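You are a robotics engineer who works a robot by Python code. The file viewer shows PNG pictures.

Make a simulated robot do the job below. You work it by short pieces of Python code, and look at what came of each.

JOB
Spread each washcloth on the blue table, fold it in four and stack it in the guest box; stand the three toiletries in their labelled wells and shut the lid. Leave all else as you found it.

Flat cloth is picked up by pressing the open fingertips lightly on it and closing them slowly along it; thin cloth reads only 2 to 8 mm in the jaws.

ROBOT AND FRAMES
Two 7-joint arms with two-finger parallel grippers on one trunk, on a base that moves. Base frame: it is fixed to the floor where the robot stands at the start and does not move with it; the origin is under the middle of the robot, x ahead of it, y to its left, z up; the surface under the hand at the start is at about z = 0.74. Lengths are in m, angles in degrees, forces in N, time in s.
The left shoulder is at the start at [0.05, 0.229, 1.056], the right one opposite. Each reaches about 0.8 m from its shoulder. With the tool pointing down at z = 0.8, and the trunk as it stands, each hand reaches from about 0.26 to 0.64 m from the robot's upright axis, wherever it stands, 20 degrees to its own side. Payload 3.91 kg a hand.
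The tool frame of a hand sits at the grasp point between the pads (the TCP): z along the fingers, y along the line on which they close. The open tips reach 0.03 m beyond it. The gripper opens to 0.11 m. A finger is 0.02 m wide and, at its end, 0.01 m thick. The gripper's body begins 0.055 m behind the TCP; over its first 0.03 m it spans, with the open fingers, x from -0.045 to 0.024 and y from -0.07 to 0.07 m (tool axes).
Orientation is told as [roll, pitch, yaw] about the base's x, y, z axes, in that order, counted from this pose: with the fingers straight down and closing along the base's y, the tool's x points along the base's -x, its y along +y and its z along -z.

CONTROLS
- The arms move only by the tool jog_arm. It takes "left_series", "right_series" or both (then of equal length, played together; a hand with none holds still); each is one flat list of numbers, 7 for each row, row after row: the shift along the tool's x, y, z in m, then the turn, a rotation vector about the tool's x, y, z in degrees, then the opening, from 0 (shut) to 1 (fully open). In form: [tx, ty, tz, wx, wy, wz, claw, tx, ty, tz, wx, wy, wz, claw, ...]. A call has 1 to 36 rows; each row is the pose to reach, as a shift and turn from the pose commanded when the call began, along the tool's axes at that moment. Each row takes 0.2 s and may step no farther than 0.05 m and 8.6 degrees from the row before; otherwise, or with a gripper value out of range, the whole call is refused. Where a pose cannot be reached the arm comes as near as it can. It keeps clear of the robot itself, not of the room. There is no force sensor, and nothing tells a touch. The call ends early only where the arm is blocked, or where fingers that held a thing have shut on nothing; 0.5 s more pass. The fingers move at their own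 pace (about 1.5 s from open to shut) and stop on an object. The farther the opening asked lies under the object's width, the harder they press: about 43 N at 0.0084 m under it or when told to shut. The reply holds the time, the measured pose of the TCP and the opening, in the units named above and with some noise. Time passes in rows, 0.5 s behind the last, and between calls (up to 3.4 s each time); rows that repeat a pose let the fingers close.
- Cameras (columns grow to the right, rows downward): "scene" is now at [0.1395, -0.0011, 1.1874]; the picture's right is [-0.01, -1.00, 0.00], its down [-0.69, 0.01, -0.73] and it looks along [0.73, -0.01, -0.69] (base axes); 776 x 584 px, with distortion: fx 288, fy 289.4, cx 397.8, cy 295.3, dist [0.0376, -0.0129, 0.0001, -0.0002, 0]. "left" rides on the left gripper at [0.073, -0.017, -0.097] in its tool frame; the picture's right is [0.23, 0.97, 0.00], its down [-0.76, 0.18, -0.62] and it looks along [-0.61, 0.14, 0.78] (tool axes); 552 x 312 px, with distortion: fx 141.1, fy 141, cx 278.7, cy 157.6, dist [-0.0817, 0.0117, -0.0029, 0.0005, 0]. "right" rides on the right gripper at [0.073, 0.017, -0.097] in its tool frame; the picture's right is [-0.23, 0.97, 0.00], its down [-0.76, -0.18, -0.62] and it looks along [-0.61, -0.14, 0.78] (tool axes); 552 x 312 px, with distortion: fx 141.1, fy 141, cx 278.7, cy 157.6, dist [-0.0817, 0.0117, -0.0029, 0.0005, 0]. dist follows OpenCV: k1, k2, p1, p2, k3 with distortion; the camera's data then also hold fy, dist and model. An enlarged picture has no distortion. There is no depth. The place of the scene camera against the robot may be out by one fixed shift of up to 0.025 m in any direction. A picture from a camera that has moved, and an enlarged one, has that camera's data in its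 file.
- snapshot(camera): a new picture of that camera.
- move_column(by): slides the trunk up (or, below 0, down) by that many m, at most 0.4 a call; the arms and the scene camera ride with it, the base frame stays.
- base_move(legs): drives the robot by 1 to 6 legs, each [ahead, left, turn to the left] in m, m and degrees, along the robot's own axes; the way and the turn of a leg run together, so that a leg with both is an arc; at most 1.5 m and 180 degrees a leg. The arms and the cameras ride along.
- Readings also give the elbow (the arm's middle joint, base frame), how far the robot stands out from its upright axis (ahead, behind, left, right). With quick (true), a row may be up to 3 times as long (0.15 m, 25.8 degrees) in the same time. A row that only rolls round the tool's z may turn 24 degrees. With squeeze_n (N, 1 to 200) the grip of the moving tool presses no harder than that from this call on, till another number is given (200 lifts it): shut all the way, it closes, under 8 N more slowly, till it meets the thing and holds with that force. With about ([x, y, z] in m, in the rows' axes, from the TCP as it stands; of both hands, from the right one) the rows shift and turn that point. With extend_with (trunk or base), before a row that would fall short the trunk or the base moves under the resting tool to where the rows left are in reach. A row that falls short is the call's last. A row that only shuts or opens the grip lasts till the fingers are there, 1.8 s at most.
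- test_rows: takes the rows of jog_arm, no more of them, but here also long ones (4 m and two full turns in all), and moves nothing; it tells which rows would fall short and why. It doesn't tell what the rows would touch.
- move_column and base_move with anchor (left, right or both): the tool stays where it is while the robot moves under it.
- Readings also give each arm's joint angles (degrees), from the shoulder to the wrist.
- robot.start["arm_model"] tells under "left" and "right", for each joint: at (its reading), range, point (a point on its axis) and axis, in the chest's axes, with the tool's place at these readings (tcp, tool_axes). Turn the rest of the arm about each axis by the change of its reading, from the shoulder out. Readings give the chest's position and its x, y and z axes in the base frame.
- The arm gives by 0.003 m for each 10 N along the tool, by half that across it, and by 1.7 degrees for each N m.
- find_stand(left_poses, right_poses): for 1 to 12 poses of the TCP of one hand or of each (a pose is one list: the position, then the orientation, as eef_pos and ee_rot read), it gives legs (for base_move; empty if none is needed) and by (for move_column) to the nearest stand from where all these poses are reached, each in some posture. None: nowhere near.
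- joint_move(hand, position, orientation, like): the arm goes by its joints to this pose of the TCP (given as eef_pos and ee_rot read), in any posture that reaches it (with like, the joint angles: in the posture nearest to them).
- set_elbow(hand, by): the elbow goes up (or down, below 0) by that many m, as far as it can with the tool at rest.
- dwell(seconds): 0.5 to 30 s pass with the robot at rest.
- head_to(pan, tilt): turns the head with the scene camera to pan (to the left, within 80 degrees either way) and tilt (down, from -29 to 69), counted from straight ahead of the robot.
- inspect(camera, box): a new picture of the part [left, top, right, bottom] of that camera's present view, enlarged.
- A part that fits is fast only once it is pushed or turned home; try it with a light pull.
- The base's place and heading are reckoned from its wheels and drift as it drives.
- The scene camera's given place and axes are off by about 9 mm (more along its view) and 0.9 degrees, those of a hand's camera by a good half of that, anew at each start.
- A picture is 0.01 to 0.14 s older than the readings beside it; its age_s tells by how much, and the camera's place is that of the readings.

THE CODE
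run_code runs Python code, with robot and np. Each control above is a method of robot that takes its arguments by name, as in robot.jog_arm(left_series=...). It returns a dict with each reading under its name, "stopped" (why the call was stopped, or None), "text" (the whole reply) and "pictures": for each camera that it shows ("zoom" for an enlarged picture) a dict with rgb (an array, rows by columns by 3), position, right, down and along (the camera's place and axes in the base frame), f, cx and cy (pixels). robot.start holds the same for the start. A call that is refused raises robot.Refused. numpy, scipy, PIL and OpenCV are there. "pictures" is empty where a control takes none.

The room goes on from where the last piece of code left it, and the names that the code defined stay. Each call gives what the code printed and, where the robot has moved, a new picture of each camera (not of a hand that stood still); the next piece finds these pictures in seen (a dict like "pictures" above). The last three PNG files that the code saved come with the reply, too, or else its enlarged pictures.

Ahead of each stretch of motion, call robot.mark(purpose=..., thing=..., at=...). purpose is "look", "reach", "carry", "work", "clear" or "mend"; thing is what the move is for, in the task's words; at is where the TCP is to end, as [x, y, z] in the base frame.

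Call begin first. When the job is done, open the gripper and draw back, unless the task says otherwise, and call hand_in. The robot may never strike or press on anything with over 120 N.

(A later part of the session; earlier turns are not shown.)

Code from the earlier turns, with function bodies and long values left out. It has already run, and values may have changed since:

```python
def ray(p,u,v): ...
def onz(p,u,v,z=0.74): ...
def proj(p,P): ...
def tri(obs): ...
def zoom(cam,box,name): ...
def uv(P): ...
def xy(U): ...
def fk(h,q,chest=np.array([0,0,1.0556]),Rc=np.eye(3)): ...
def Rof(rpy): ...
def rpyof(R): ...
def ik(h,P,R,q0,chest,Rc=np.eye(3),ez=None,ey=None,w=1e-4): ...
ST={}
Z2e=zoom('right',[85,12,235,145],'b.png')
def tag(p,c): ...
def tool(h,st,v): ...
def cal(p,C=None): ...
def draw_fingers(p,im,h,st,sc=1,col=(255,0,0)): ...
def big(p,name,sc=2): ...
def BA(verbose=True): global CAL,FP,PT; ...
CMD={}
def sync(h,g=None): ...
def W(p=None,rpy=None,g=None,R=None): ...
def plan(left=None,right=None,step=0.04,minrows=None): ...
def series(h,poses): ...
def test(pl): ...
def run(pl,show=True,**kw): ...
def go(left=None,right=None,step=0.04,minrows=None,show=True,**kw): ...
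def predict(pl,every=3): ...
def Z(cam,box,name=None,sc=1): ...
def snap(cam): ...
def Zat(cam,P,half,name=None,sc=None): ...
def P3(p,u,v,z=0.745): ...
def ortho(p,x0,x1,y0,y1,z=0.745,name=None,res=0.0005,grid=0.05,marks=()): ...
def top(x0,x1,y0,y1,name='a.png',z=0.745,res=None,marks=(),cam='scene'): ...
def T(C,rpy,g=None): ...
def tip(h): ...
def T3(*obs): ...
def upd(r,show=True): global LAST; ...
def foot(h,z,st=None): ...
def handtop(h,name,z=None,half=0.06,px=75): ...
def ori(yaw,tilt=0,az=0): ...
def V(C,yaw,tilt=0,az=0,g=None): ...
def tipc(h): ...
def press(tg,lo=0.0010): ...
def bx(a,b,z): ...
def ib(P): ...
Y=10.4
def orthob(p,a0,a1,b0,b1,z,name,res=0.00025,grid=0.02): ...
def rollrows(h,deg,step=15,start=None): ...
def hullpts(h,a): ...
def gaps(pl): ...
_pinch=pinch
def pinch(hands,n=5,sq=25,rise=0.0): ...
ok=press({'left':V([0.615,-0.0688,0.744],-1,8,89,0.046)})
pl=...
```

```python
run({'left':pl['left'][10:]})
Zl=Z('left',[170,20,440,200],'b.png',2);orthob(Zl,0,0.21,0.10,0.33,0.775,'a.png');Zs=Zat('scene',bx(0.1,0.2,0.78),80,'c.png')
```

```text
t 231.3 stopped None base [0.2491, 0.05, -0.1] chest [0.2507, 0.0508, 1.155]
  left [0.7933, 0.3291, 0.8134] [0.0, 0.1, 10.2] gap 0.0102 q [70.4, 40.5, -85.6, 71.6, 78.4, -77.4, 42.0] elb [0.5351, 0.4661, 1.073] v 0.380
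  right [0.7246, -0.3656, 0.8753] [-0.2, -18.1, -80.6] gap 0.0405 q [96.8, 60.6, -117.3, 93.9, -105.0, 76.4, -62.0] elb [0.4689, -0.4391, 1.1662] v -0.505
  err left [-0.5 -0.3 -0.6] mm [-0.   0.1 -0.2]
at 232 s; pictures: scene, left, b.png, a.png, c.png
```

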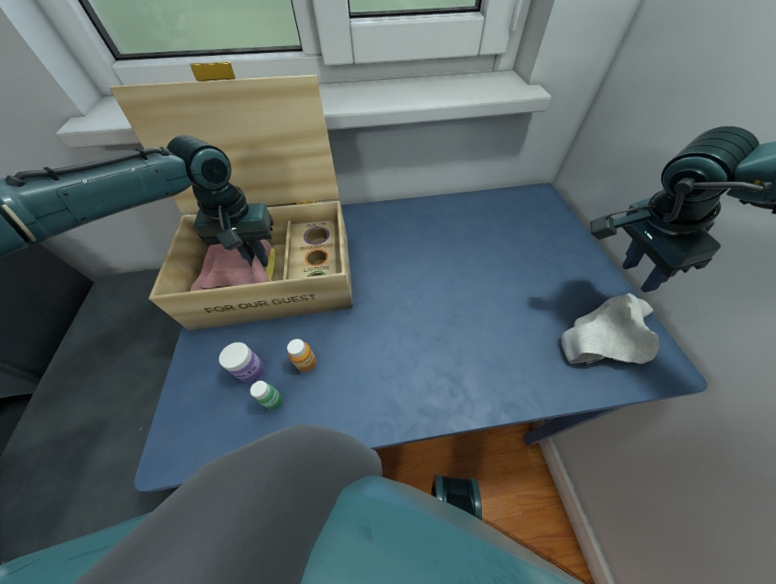

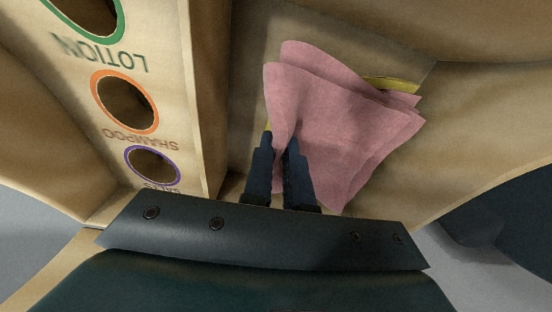

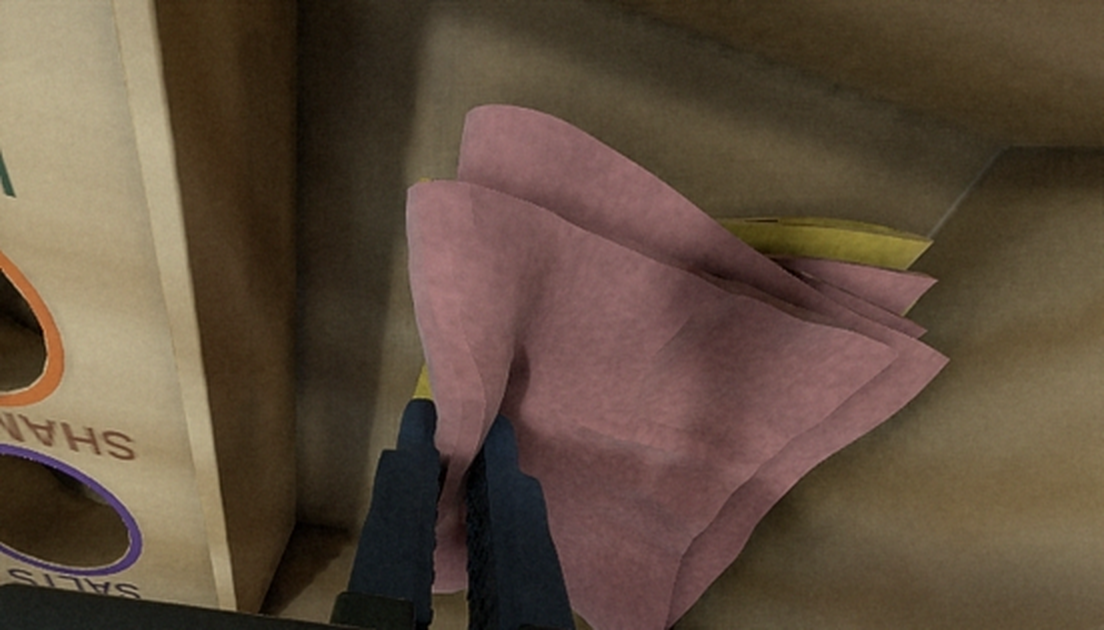

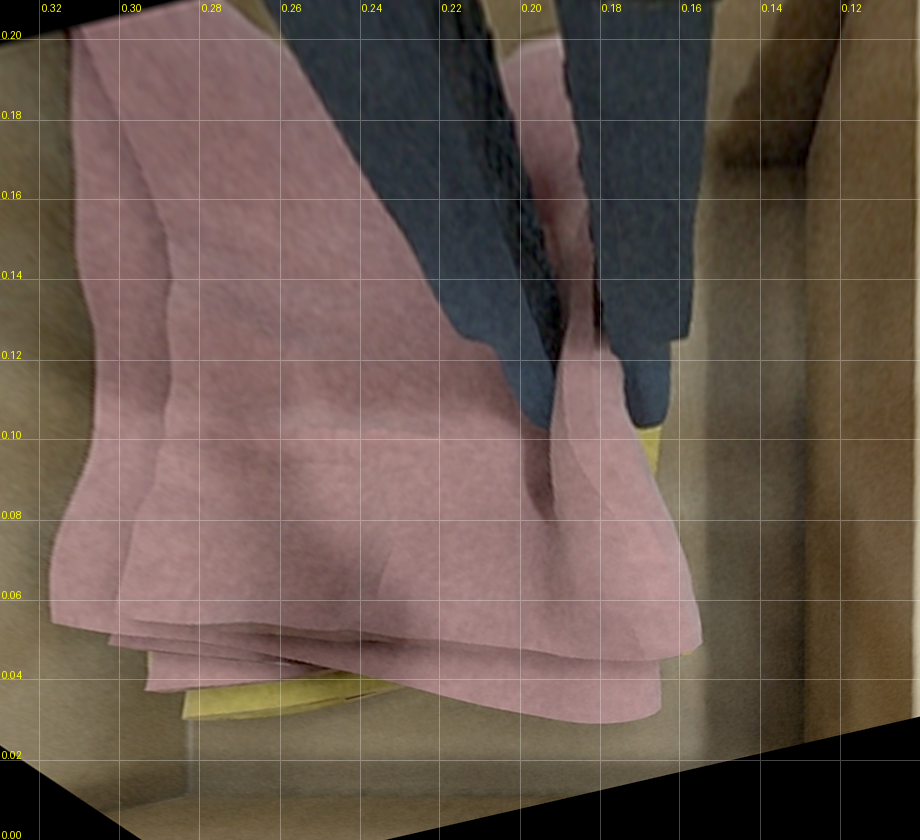

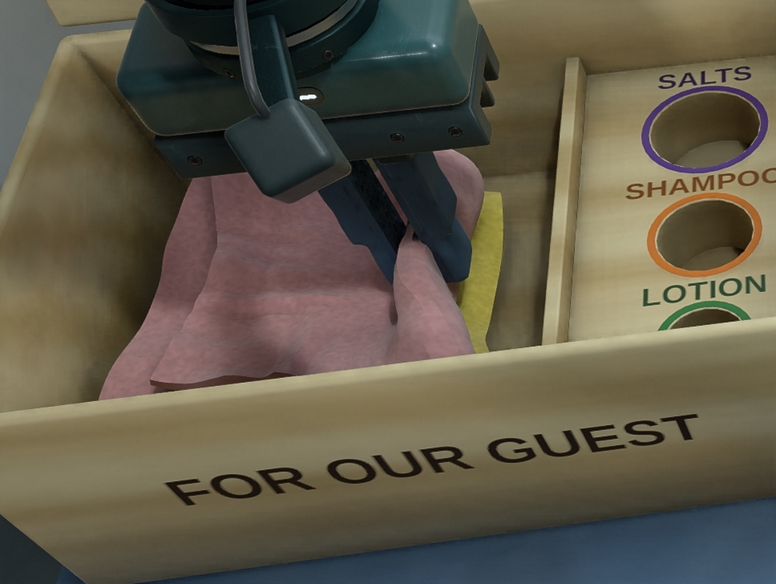

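```python
go(left=[V(bx(0.108,0.173,0.78),Y)],step=0.01,show=False)
robot.mark(purpose='clear',thing='folded pink washcloth',at=list(bx(0.08,0.19,0.92)))
go(left=[V(bx(0.108,0.168,0.781),Y,g=0.042),V(bx(0.108,0.168,0.83),Y),V(bx(0.075,0.19,0.895),Y)],minrows=[3,2,2],step=0.03)
Zl=Zat('left',bx(0.1,0.22,0.77),100,'b.png');orthob(Zl,0,0.21,0.10,0.33,0.775,'a.png');Zs=Zat('scene',bx(0.1,0.2,0.78),80,'c.png')
```

```text
t 234.7 stopped None base [0.2491, 0.05, -0.1] chest [0.2508, 0.0507, 1.1551]
  left [0.7595, 0.3334, 0.9255] [0.1, 0.0, 10.2] gap 0.0422 q [79.7, 49.8, -82.2, 88.8, 83.3, -89.8, 48.7] elb [0.5121, 0.5039, 1.1191] v 0.421
  right [0.7246, -0.3656, 0.8752] [-0.2, -18.1, -80.5] gap 0.0405 q [96.7, 60.6, -117.3, 93.9, -105.0, 76.4, -62.0] elb [0.4689, -0.4391, 1.1662] v -0.505
  err left [-0.1  0.1  0.5] mm [ 0.1  0.  -0.2]
at 235 s; pictures: scene, left, b.png, a.png, c.png
```

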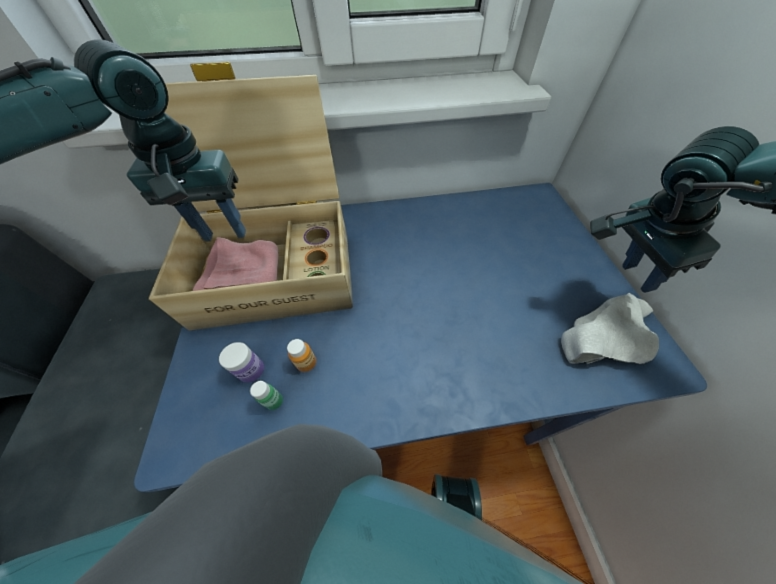

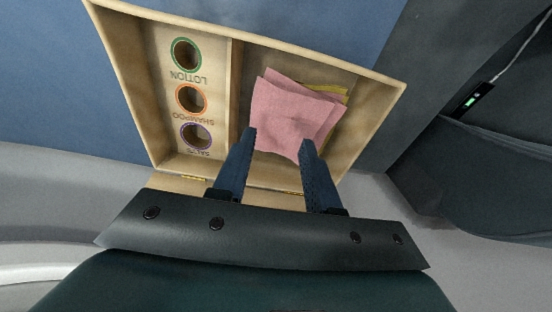

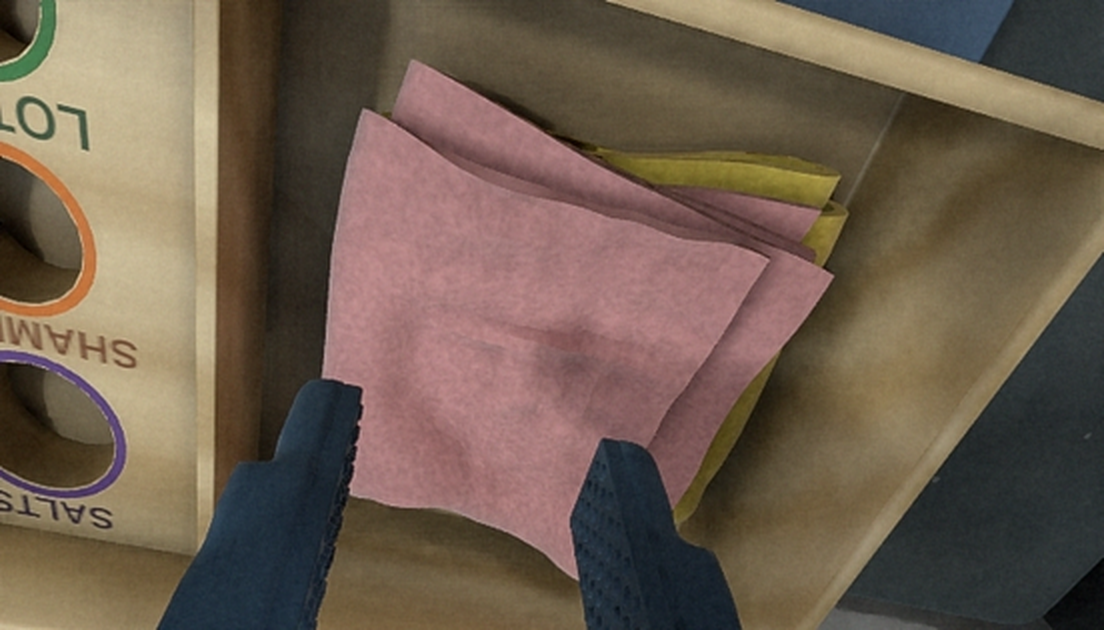

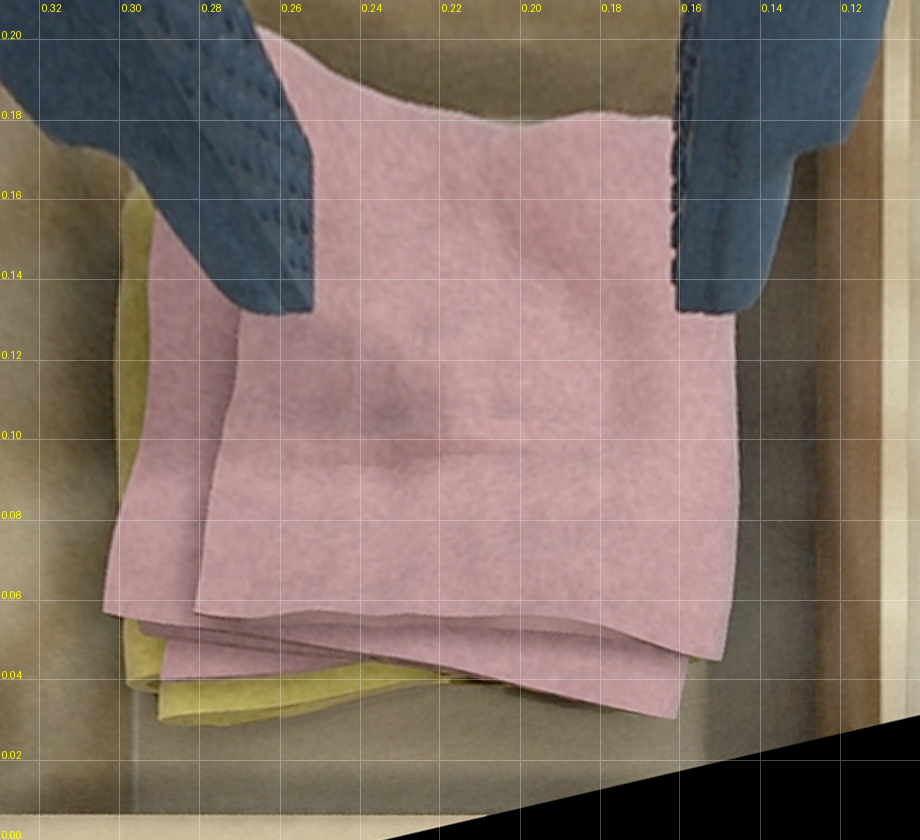

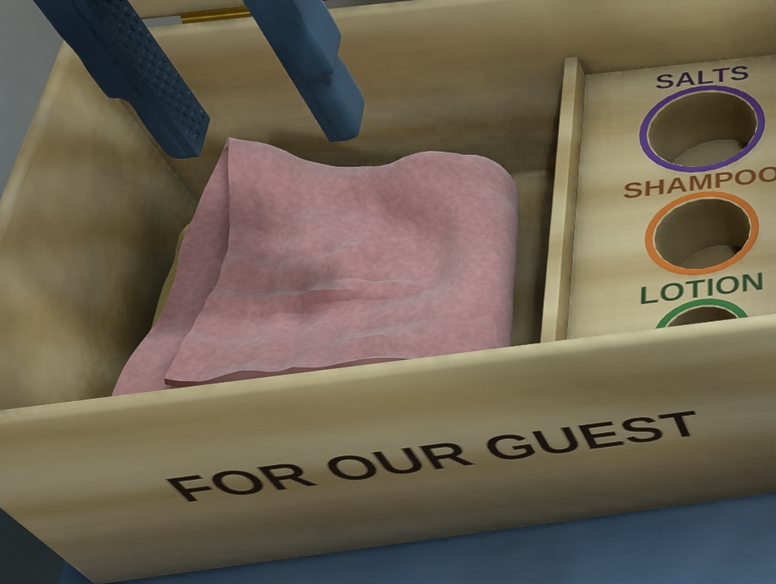

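```python
Zw1=Z('right',[250,75,330,135],'b.png',2);Zw2=Z('scene',[605,280,670,330],'c.png')
Zw3=Z('scene',[555,330,650,375],'a.png')
o,d=ray(cal(Zs),229,138)
for t in np.linspace(0.6,0.75,4): print(ib(o+t*d).round(3))
```

```text
[0.081 0.209 0.89 ]
[0.116 0.23  0.861]
[0.15  0.25  0.831]
[0.185 0.271 0.802]
at 235 s; pictures: b.png, c.png, a.png
```

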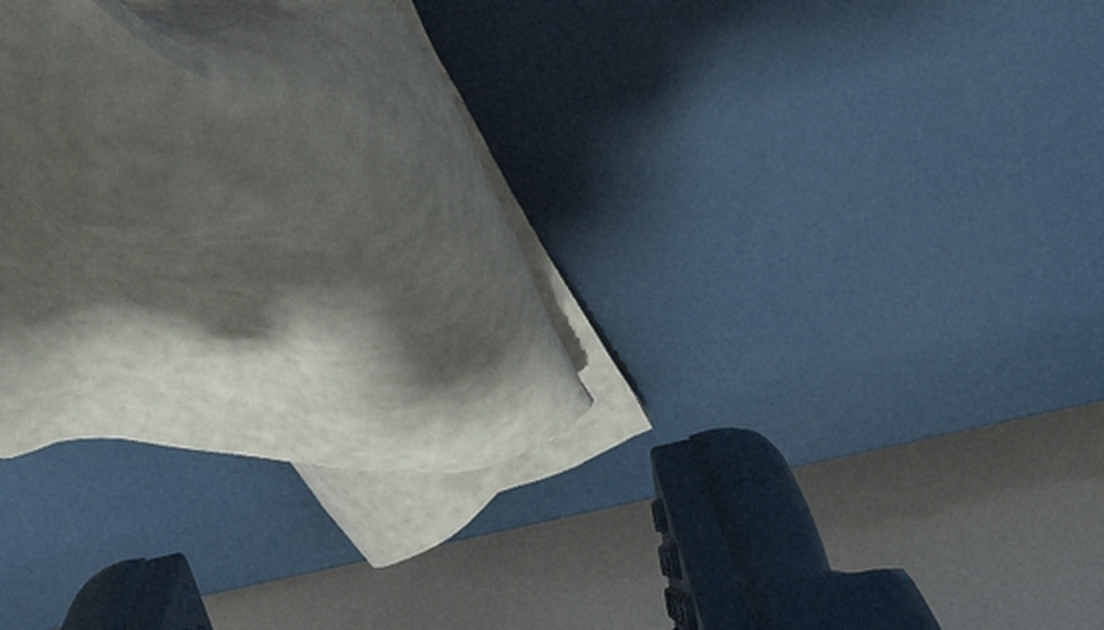

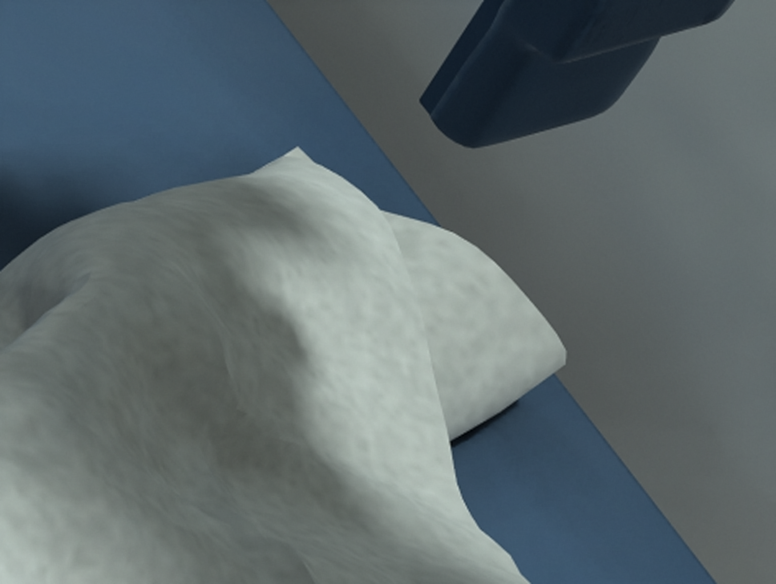

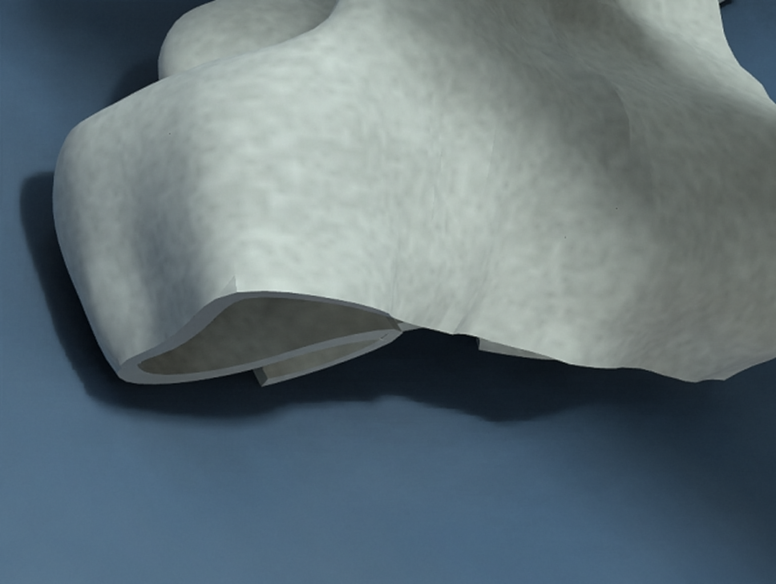

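```python
A_,e=T3((Zw1,651/2,428/2),(Zw2,298,147));print(A_,uv(A_),e)
B_,e=T3((Zw1,376/2,568/2),(Zw2,566,355));print(B_,uv(B_),e)
for z in (0.75,0.765): print([P3(Zw1,u/2,v/2,z).round(3) for u,v in((651,428),(560,472),(497,492),(376,568),(593,400),(520,453),(420,470),(292,462))])
Zw0=Z('right',[230,55,330,135])
ortho(Zw0,0.68,0.80,-0.49,-0.37,0.751,'a.png',0.00015,grid=0.02)
ortho(Z2e,0.68,0.80,-0.49,-0.37,0.751,'b.png',0.00015,grid=0.02);
```

```text
[ 0.765  -0.4408  0.7471] [ 0.6895 -0.5514  0.7471] [0.0003, 0.0003]
[ 0.7161 -0.459   0.7557] [ 0.6384 -0.562   0.7557] [0.0001, 0.0001]
[array([ 0.764, -0.438,  0.75 ]), array([ 0.749, -0.446,  0.75 ]), array([ 0.738, -0.449,  0.75 ]), array([ 0.716, -0.464,  0.75 ]), array([ 0.754, -0.431,  0.75 ]), array([ 0.742, -0.441,  0.75 ]), array([ 0.725, -0.443,  0.75 ]), array([ 0.704, -0.438,  0.75 ])]
[array([ 0.761, -0.426,  0.765]), array([ 0.747, -0.433,  0.765]), array([ 0.737, -0.436,  0.765]), array([ 0.717, -0.45 ,  0.765]), array([ 0.752, -0.419,  0.765]), array([ 0.741, -0.428,  0.765]), array([ 0.725, -0.43 ,  0.765]), array([ 0.706, -0.426,  0.765])]
at 235 s; pictures: a.png, b.png
```

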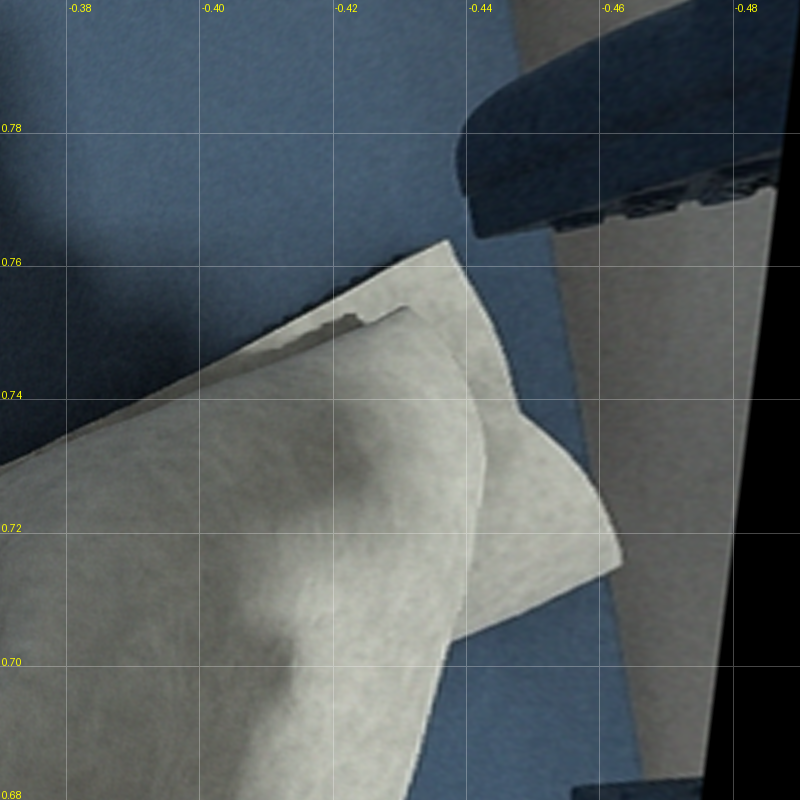

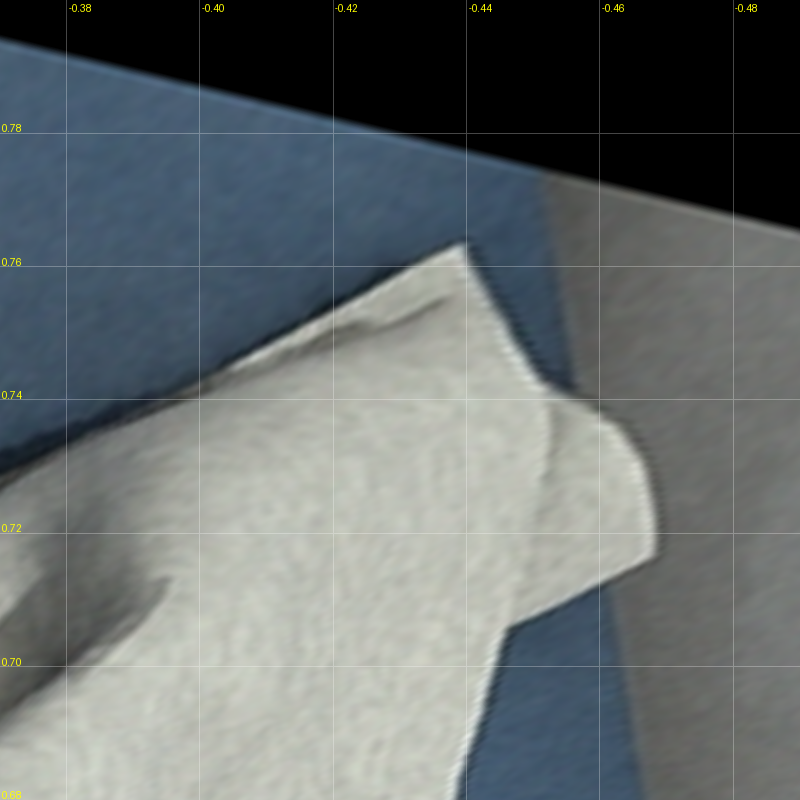

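```python
ps=snap('scene');big(ps,'a.png',1)
pw=Zat('scene',[0.69,-0.37,0.76],70,'b.png')
pr=Zat('right',[0.72,-0.42,0.755],110,'c.png')
print(ST['right_eef_pos'],ST['right_ee_rot'],ST['right_joint angles'],ST['right_elbow'],uv(ST['right_elbow']))
```

```text
[0.7246, -0.3656, 0.8752] [-0.2, -18.1, -80.5] [96.7, 60.6, -117.3, 93.9, -105.0, 76.4, -62.0] [0.4689, -0.4391, 1.1662] [ 0.3971 -0.505   1.1662]
at 235 s; pictures: a.png, b.png, c.png
```

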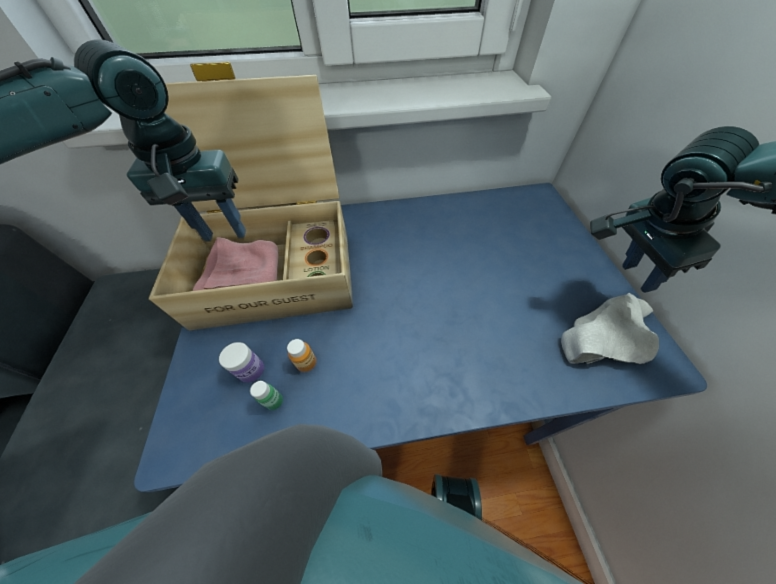

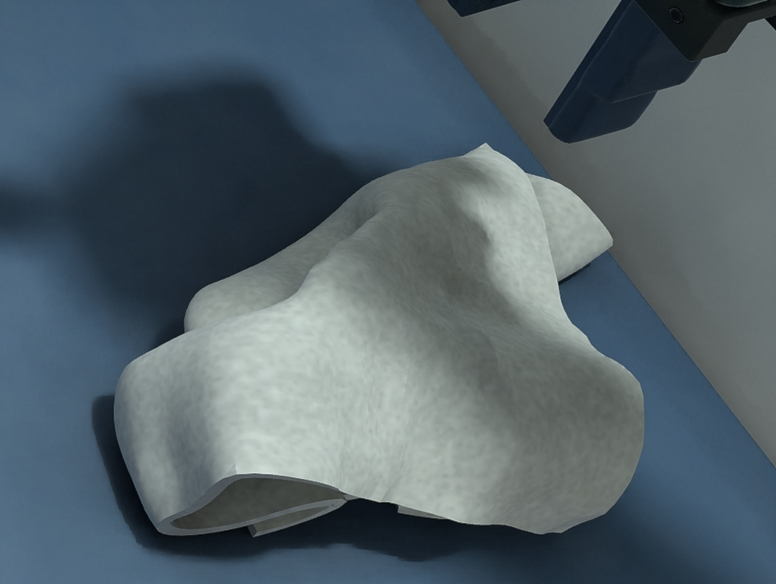

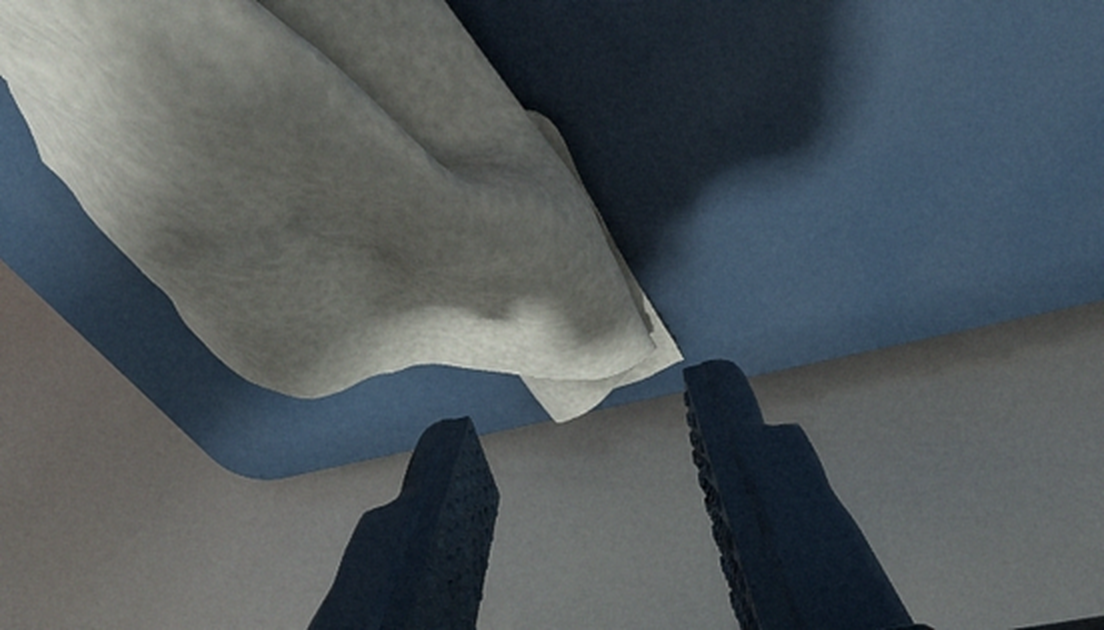

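```python
pw2=Zat('scene',[0.745,-0.435,0.755],28,'b.png')
pr2=Zat('right',[0.745,-0.435,0.755],40,'c.png')
ortho(pr,0.66,0.82,-0.50,-0.34,0.752,'a.png',0.16/800,grid=0.02)
```

```text
at 235 s; pictures: b.png, c.png, a.png
```

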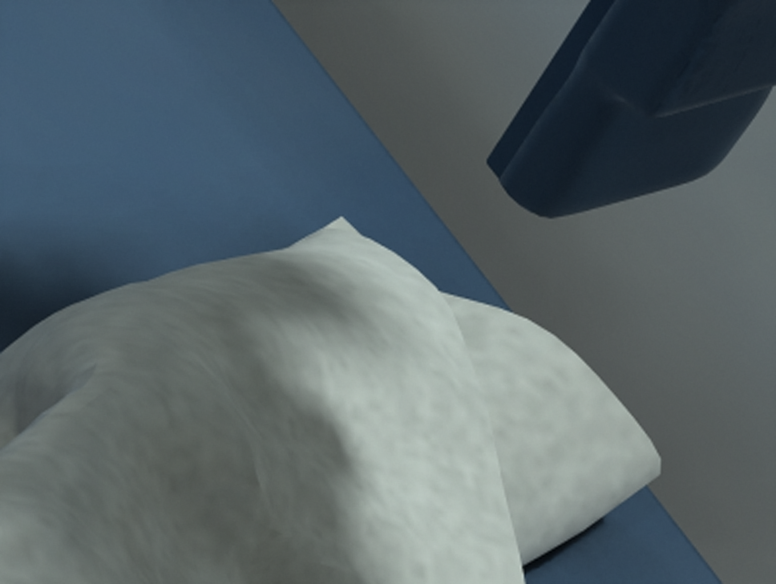

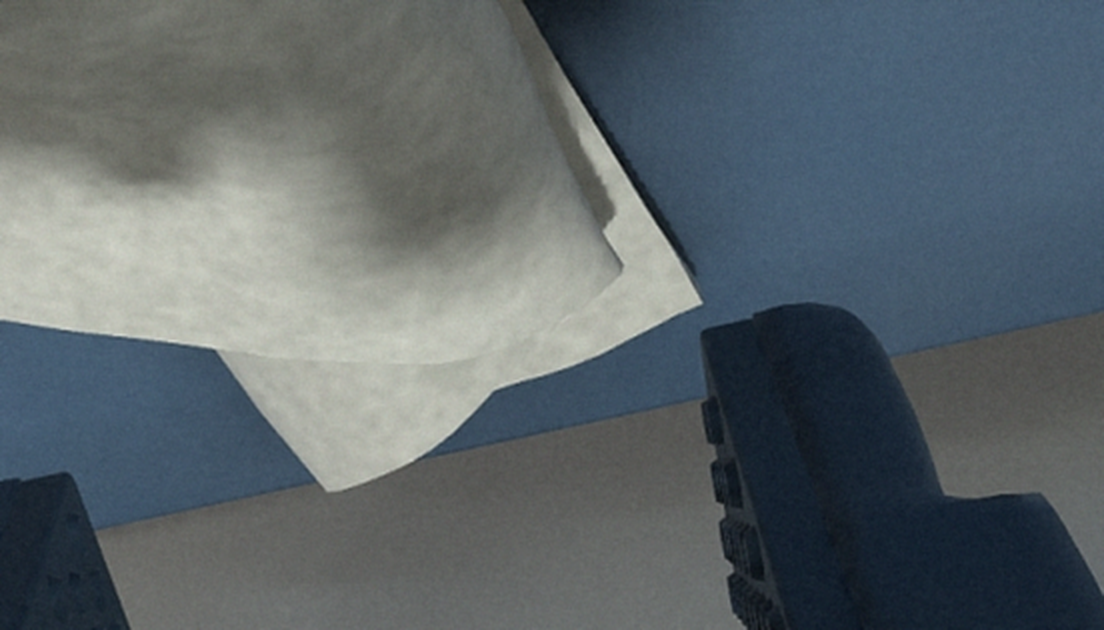

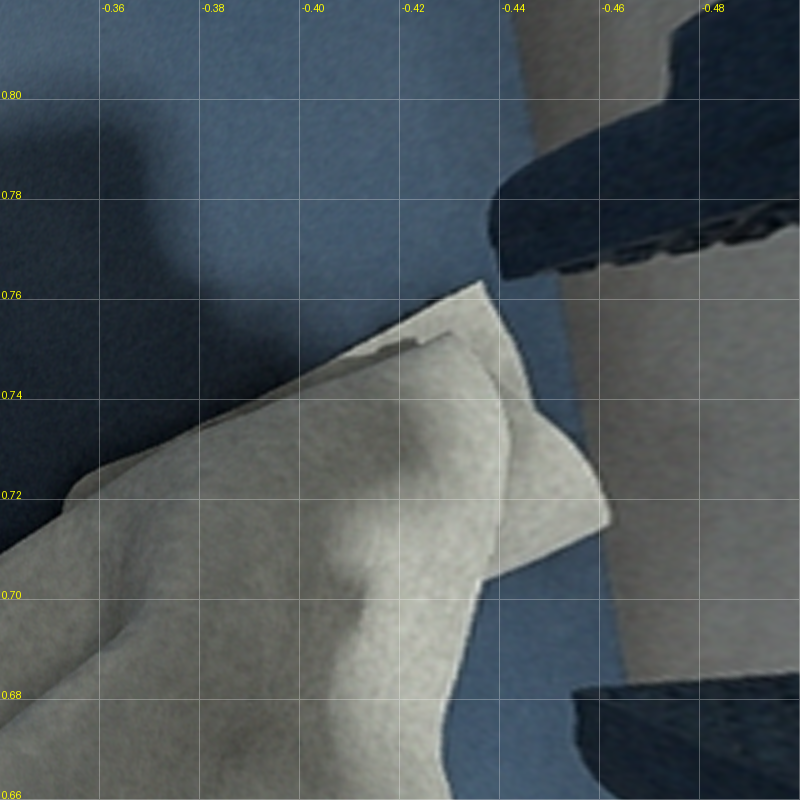

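```python
import cv2
from PIL import Image
def avg(cam,P,half,name,n=8,sc=2,lo=None,hi=None):
    p=Zat(cam,P,half);ims=[p['rgb'].astype(np.float32)]
    for i in range(n-1): ims.append(Zat(cam,P,half)['rgb'].astype(np.float32))
    m=np.mean(ims,0).mean(2);m=cv2.GaussianBlur(m,(0,0),0.8)
    lo=lo or np.percentile(m[m>70],2);hi=hi or m.max()
    o=np.clip((m-lo)/(hi-lo),0,1)*255
    Image.fromarray(o.astype(np.uint8)).resize((m.shape[1]*sc,m.shape[0]*sc),Image.BICUBIC).save(name);return p,m
pr3,m=avg('right',[0.742,-0.44,0.755],30,'a.png',lo=110)
pw3,m2=avg('scene',[0.74,-0.44,0.757],30,'b.png',sc=1,lo=100)
```

```text
at 235 s; pictures: a.png, b.png
```

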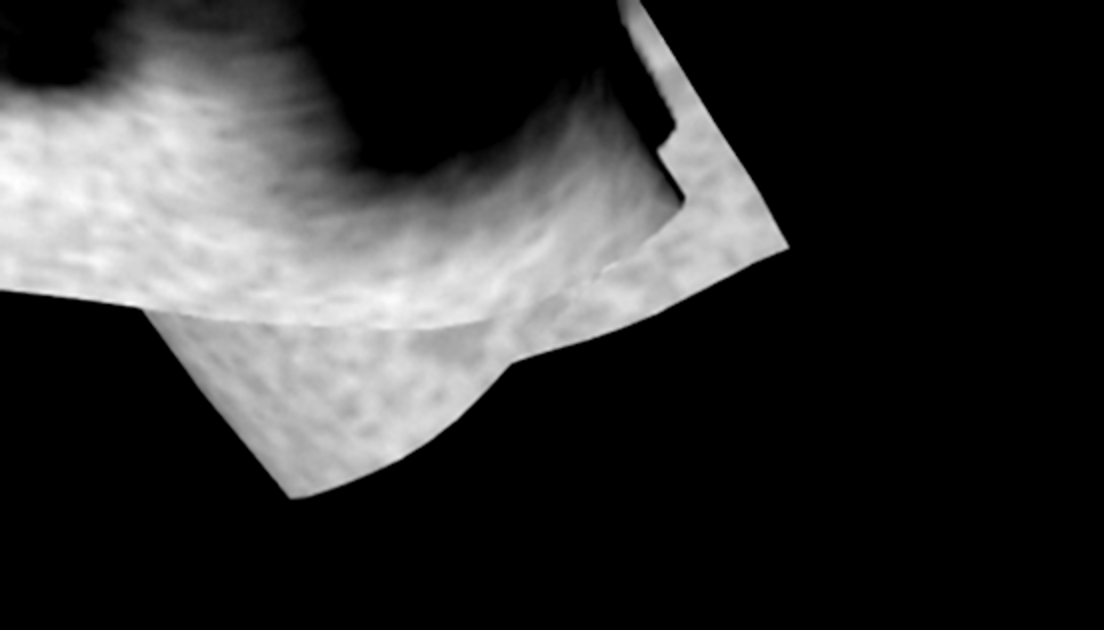

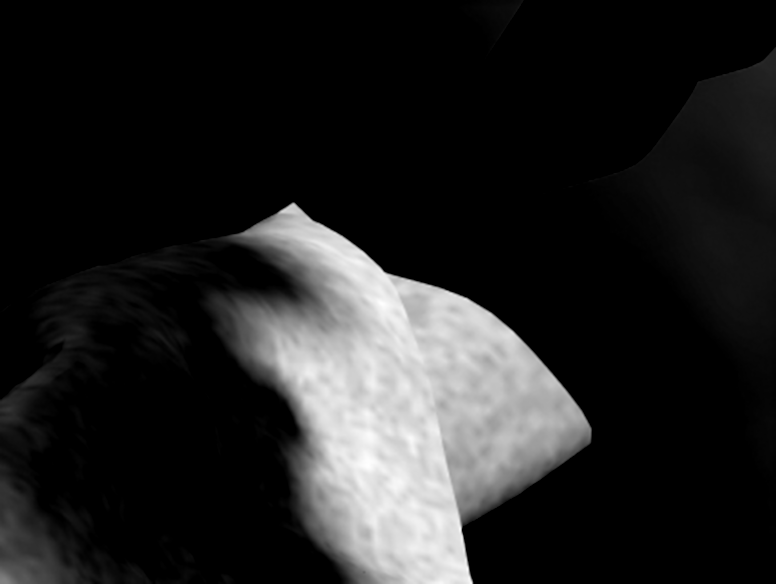

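```python
sync('right',0.04)
wA=np.array([0.765,-0.441]);e1=np.array([-0.914,-0.407]);e2=np.array([-0.407,0.914])
cF=wA+0.011*e1+0.011*e2
def WS(s,z,g=None,t=15): return V([*(cF+s*e1),z],-66,t,-66,g)
pl=plan(right=[WS(-0.030,0.80,0.032,16),WS(-0.034,0.768),WS(-0.022,0.7535),WS(-0.005,0.750),WS(0,0.7425)],step=0.03)
test(pl);predict(pl,1)
```

```text
8 rows: every row is in reach
right 0 [ 0.741 -0.382  0.863] [  95.   60. -117.   89. -105.   72.  -70.] e0.000 [ 0.473 -0.437  1.161] v-0.504
right 1 [ 0.762 -0.405  0.846] [  92.   58. -117.   80. -103.   66.  -82.] e0.000 [ 0.481 -0.432  1.152] v-0.500
right 2 [ 0.775 -0.416  0.829] [  89.   56. -117.   74. -100.   63.  -89.] e0.000 [ 0.489 -0.425  1.143] v-0.494
right 3 [ 0.777 -0.415  0.813] [  87.   55. -117.   71.  -99.   61.  -90.] e0.000 [ 0.495 -0.42   1.135] v-0.490
right 4 [ 0.778 -0.414  0.797] [  85.   53. -116.   69.  -99.   59.  -91.] e0.000 [ 0.5   -0.415  1.127] v-0.486
right 5 [ 0.767 -0.419  0.782] [  83.   54. -117.   70. -100.   57.  -90.] e0.000 [ 0.495 -0.419  1.123] v-0.489
right 6 [ 0.752 -0.426  0.779] [  83.   57. -118.   73. -101.   56.  -89.] e0.000 [ 0.483 -0.428  1.124] v-0.496
right 7 [ 0.747 -0.428  0.771] [  82.   57. -118.   73. -102.   55.  -88.] e0.000 [ 0.481 -0.429  1.122] v-0.497
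at 235 s; pictures: scene
```

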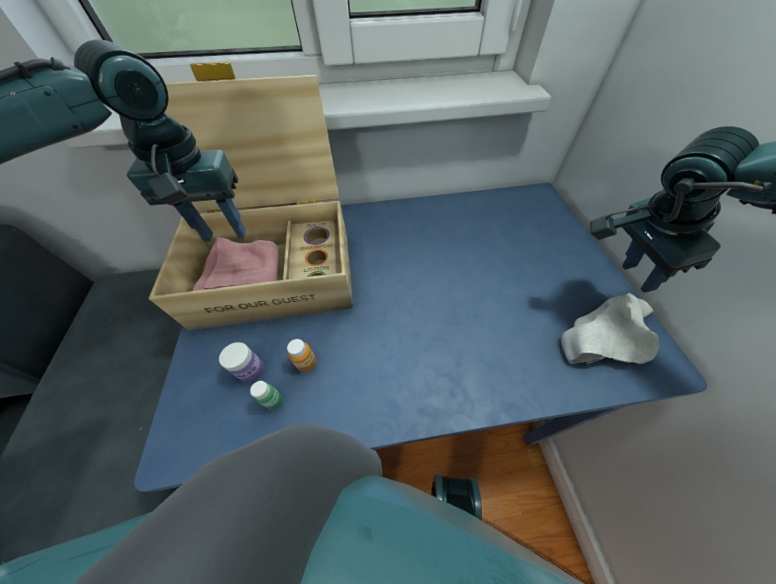

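```python
robot.mark(purpose='reach',thing='white washcloth corner',at=WS(0,0.7425)['p'].round(3).tolist())
go(right=[WS(-0.030,0.80,0.032,16),WS(-0.032,0.762)],step=0.03)
print(tipc('right'))
pr=handtop('right','a.png',z=0.749)
pr2=Zat('right',[0.755,-0.435,0.75],70,'b.png')
pw2=Zat('scene',[0.755,-0.43,0.755],35,'c.png')
```

```text
t 236.2 stopped None base [0.2491, 0.05, -0.1] chest [0.2507, 0.0507, 1.1551]
  left [0.7595, 0.3333, 0.9251] [0.1, 0.1, 10.2] gap 0.0422 q [79.6, 49.8, -82.3, 88.8, 83.3, -89.8, 48.7] elb [0.513, 0.5041, 1.1191] v 0.421
  right [0.7765, -0.4156, 0.791] [0.1, -15.3, -66.3] gap 0.0315 q [83.4, 53.2, -115.8, 68.9, -99.7, 58.3, -90.0] elb [0.499, -0.4148, 1.1241] v -0.486
  err right [-0.1 -0.3  0. ] mm [-0.2 -0.2 -0.3]
[ 0.7797 -0.4228  0.7621]
at 236 s; pictures: scene, right, a.png, b.png, c.png
```

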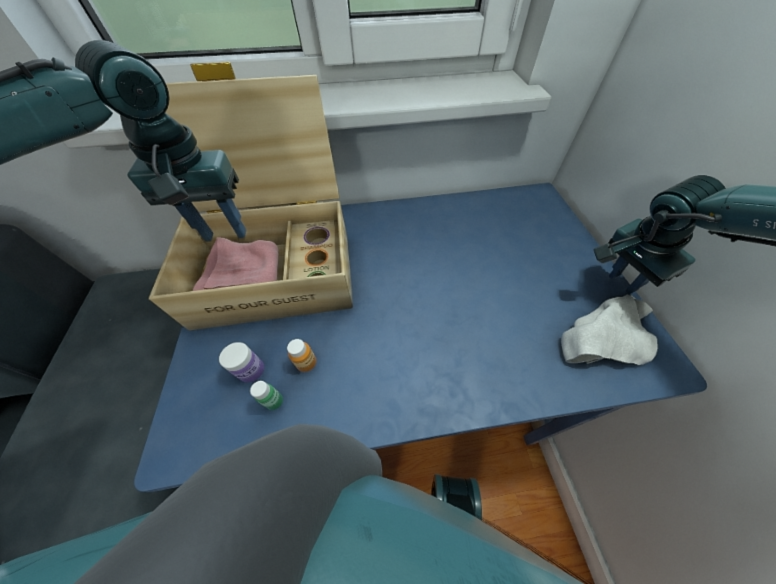

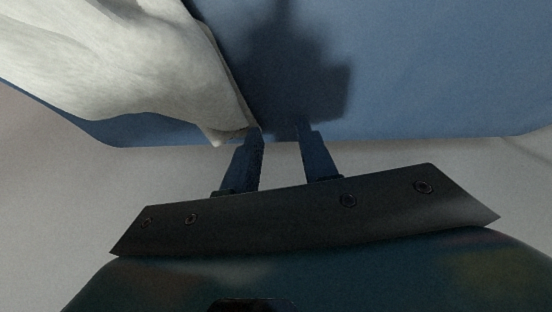

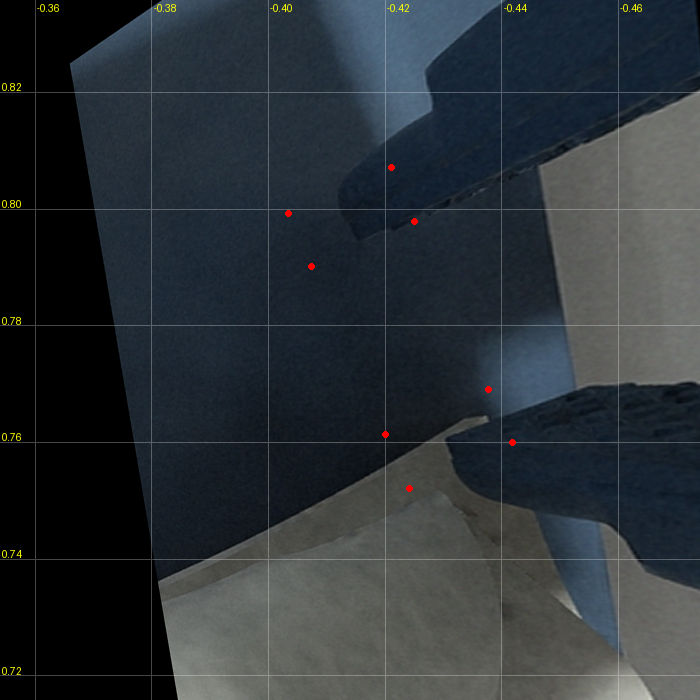

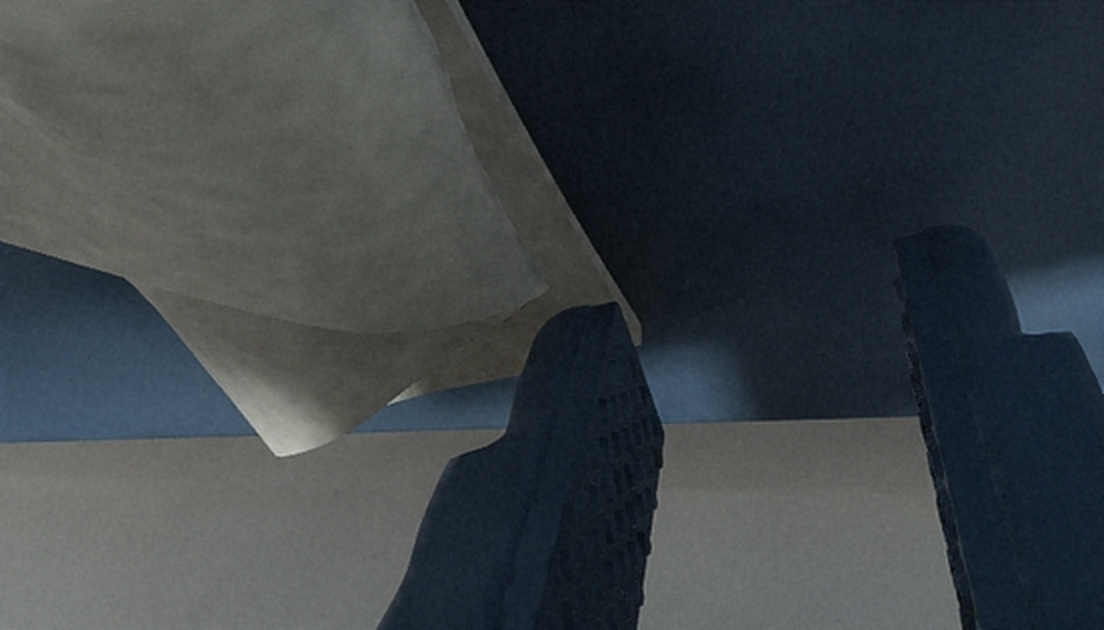

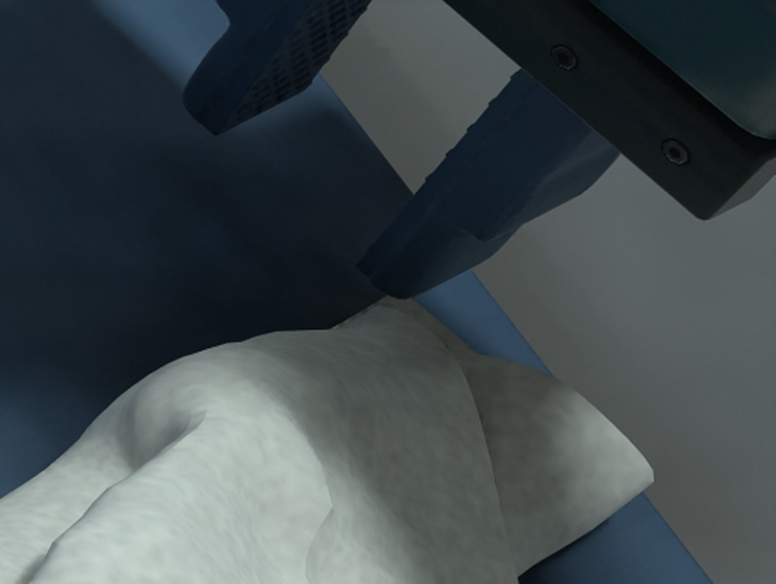

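```python
print('lump tip',T3((pr3,685/2,203/2),(pr2,547/2,290/2)))
print('wA',T3((pr3,788/2,247/2),(pr2,636/2,345/2)),T3((pr3,788/2,247/2),(pr2,636/2,345/2),(pw3,294,203)))
print('wB',T3((pr3,292/2,497/2),(pr2,278/2,456/2)))
```

```text
lump tip (array([ 0.7525, -0.4219,  0.7602]), [0.0014, 0.0014])
wA (array([ 0.7642, -0.4381,  0.7491]), [0.0004, 0.0004]) (array([ 0.7644, -0.4398,  0.7477]), [0.0004, 0.0007, 0.0007])
wB (array([ 0.7161, -0.4573,  0.757 ]), [0.0002, 0.0002])
at 236 s; pictures: none, as the robot has not moved
```

```python
go(right=[WS(-0.027,0.7535),WS(-0.006,0.752)],step=0.012,show=False)
press({'right':WS(-0.003,0.7435)})
pr=handtop('right','a.png',z=0.749)
pr2=Zat('right',[0.75,-0.435,0.75],70,'b.png')
pw2=Zat('scene',[0.745,-0.43,0.755],35,'c.png')
```

```text
err right [1.6 0.8 3.9] mm [-0.3 -0.3 -0.2]
{'right': (3.9, array([ 0.755 , -0.4336,  0.7475]))}
at 238 s; pictures: scene, right, a.png, b.png, c.png
```

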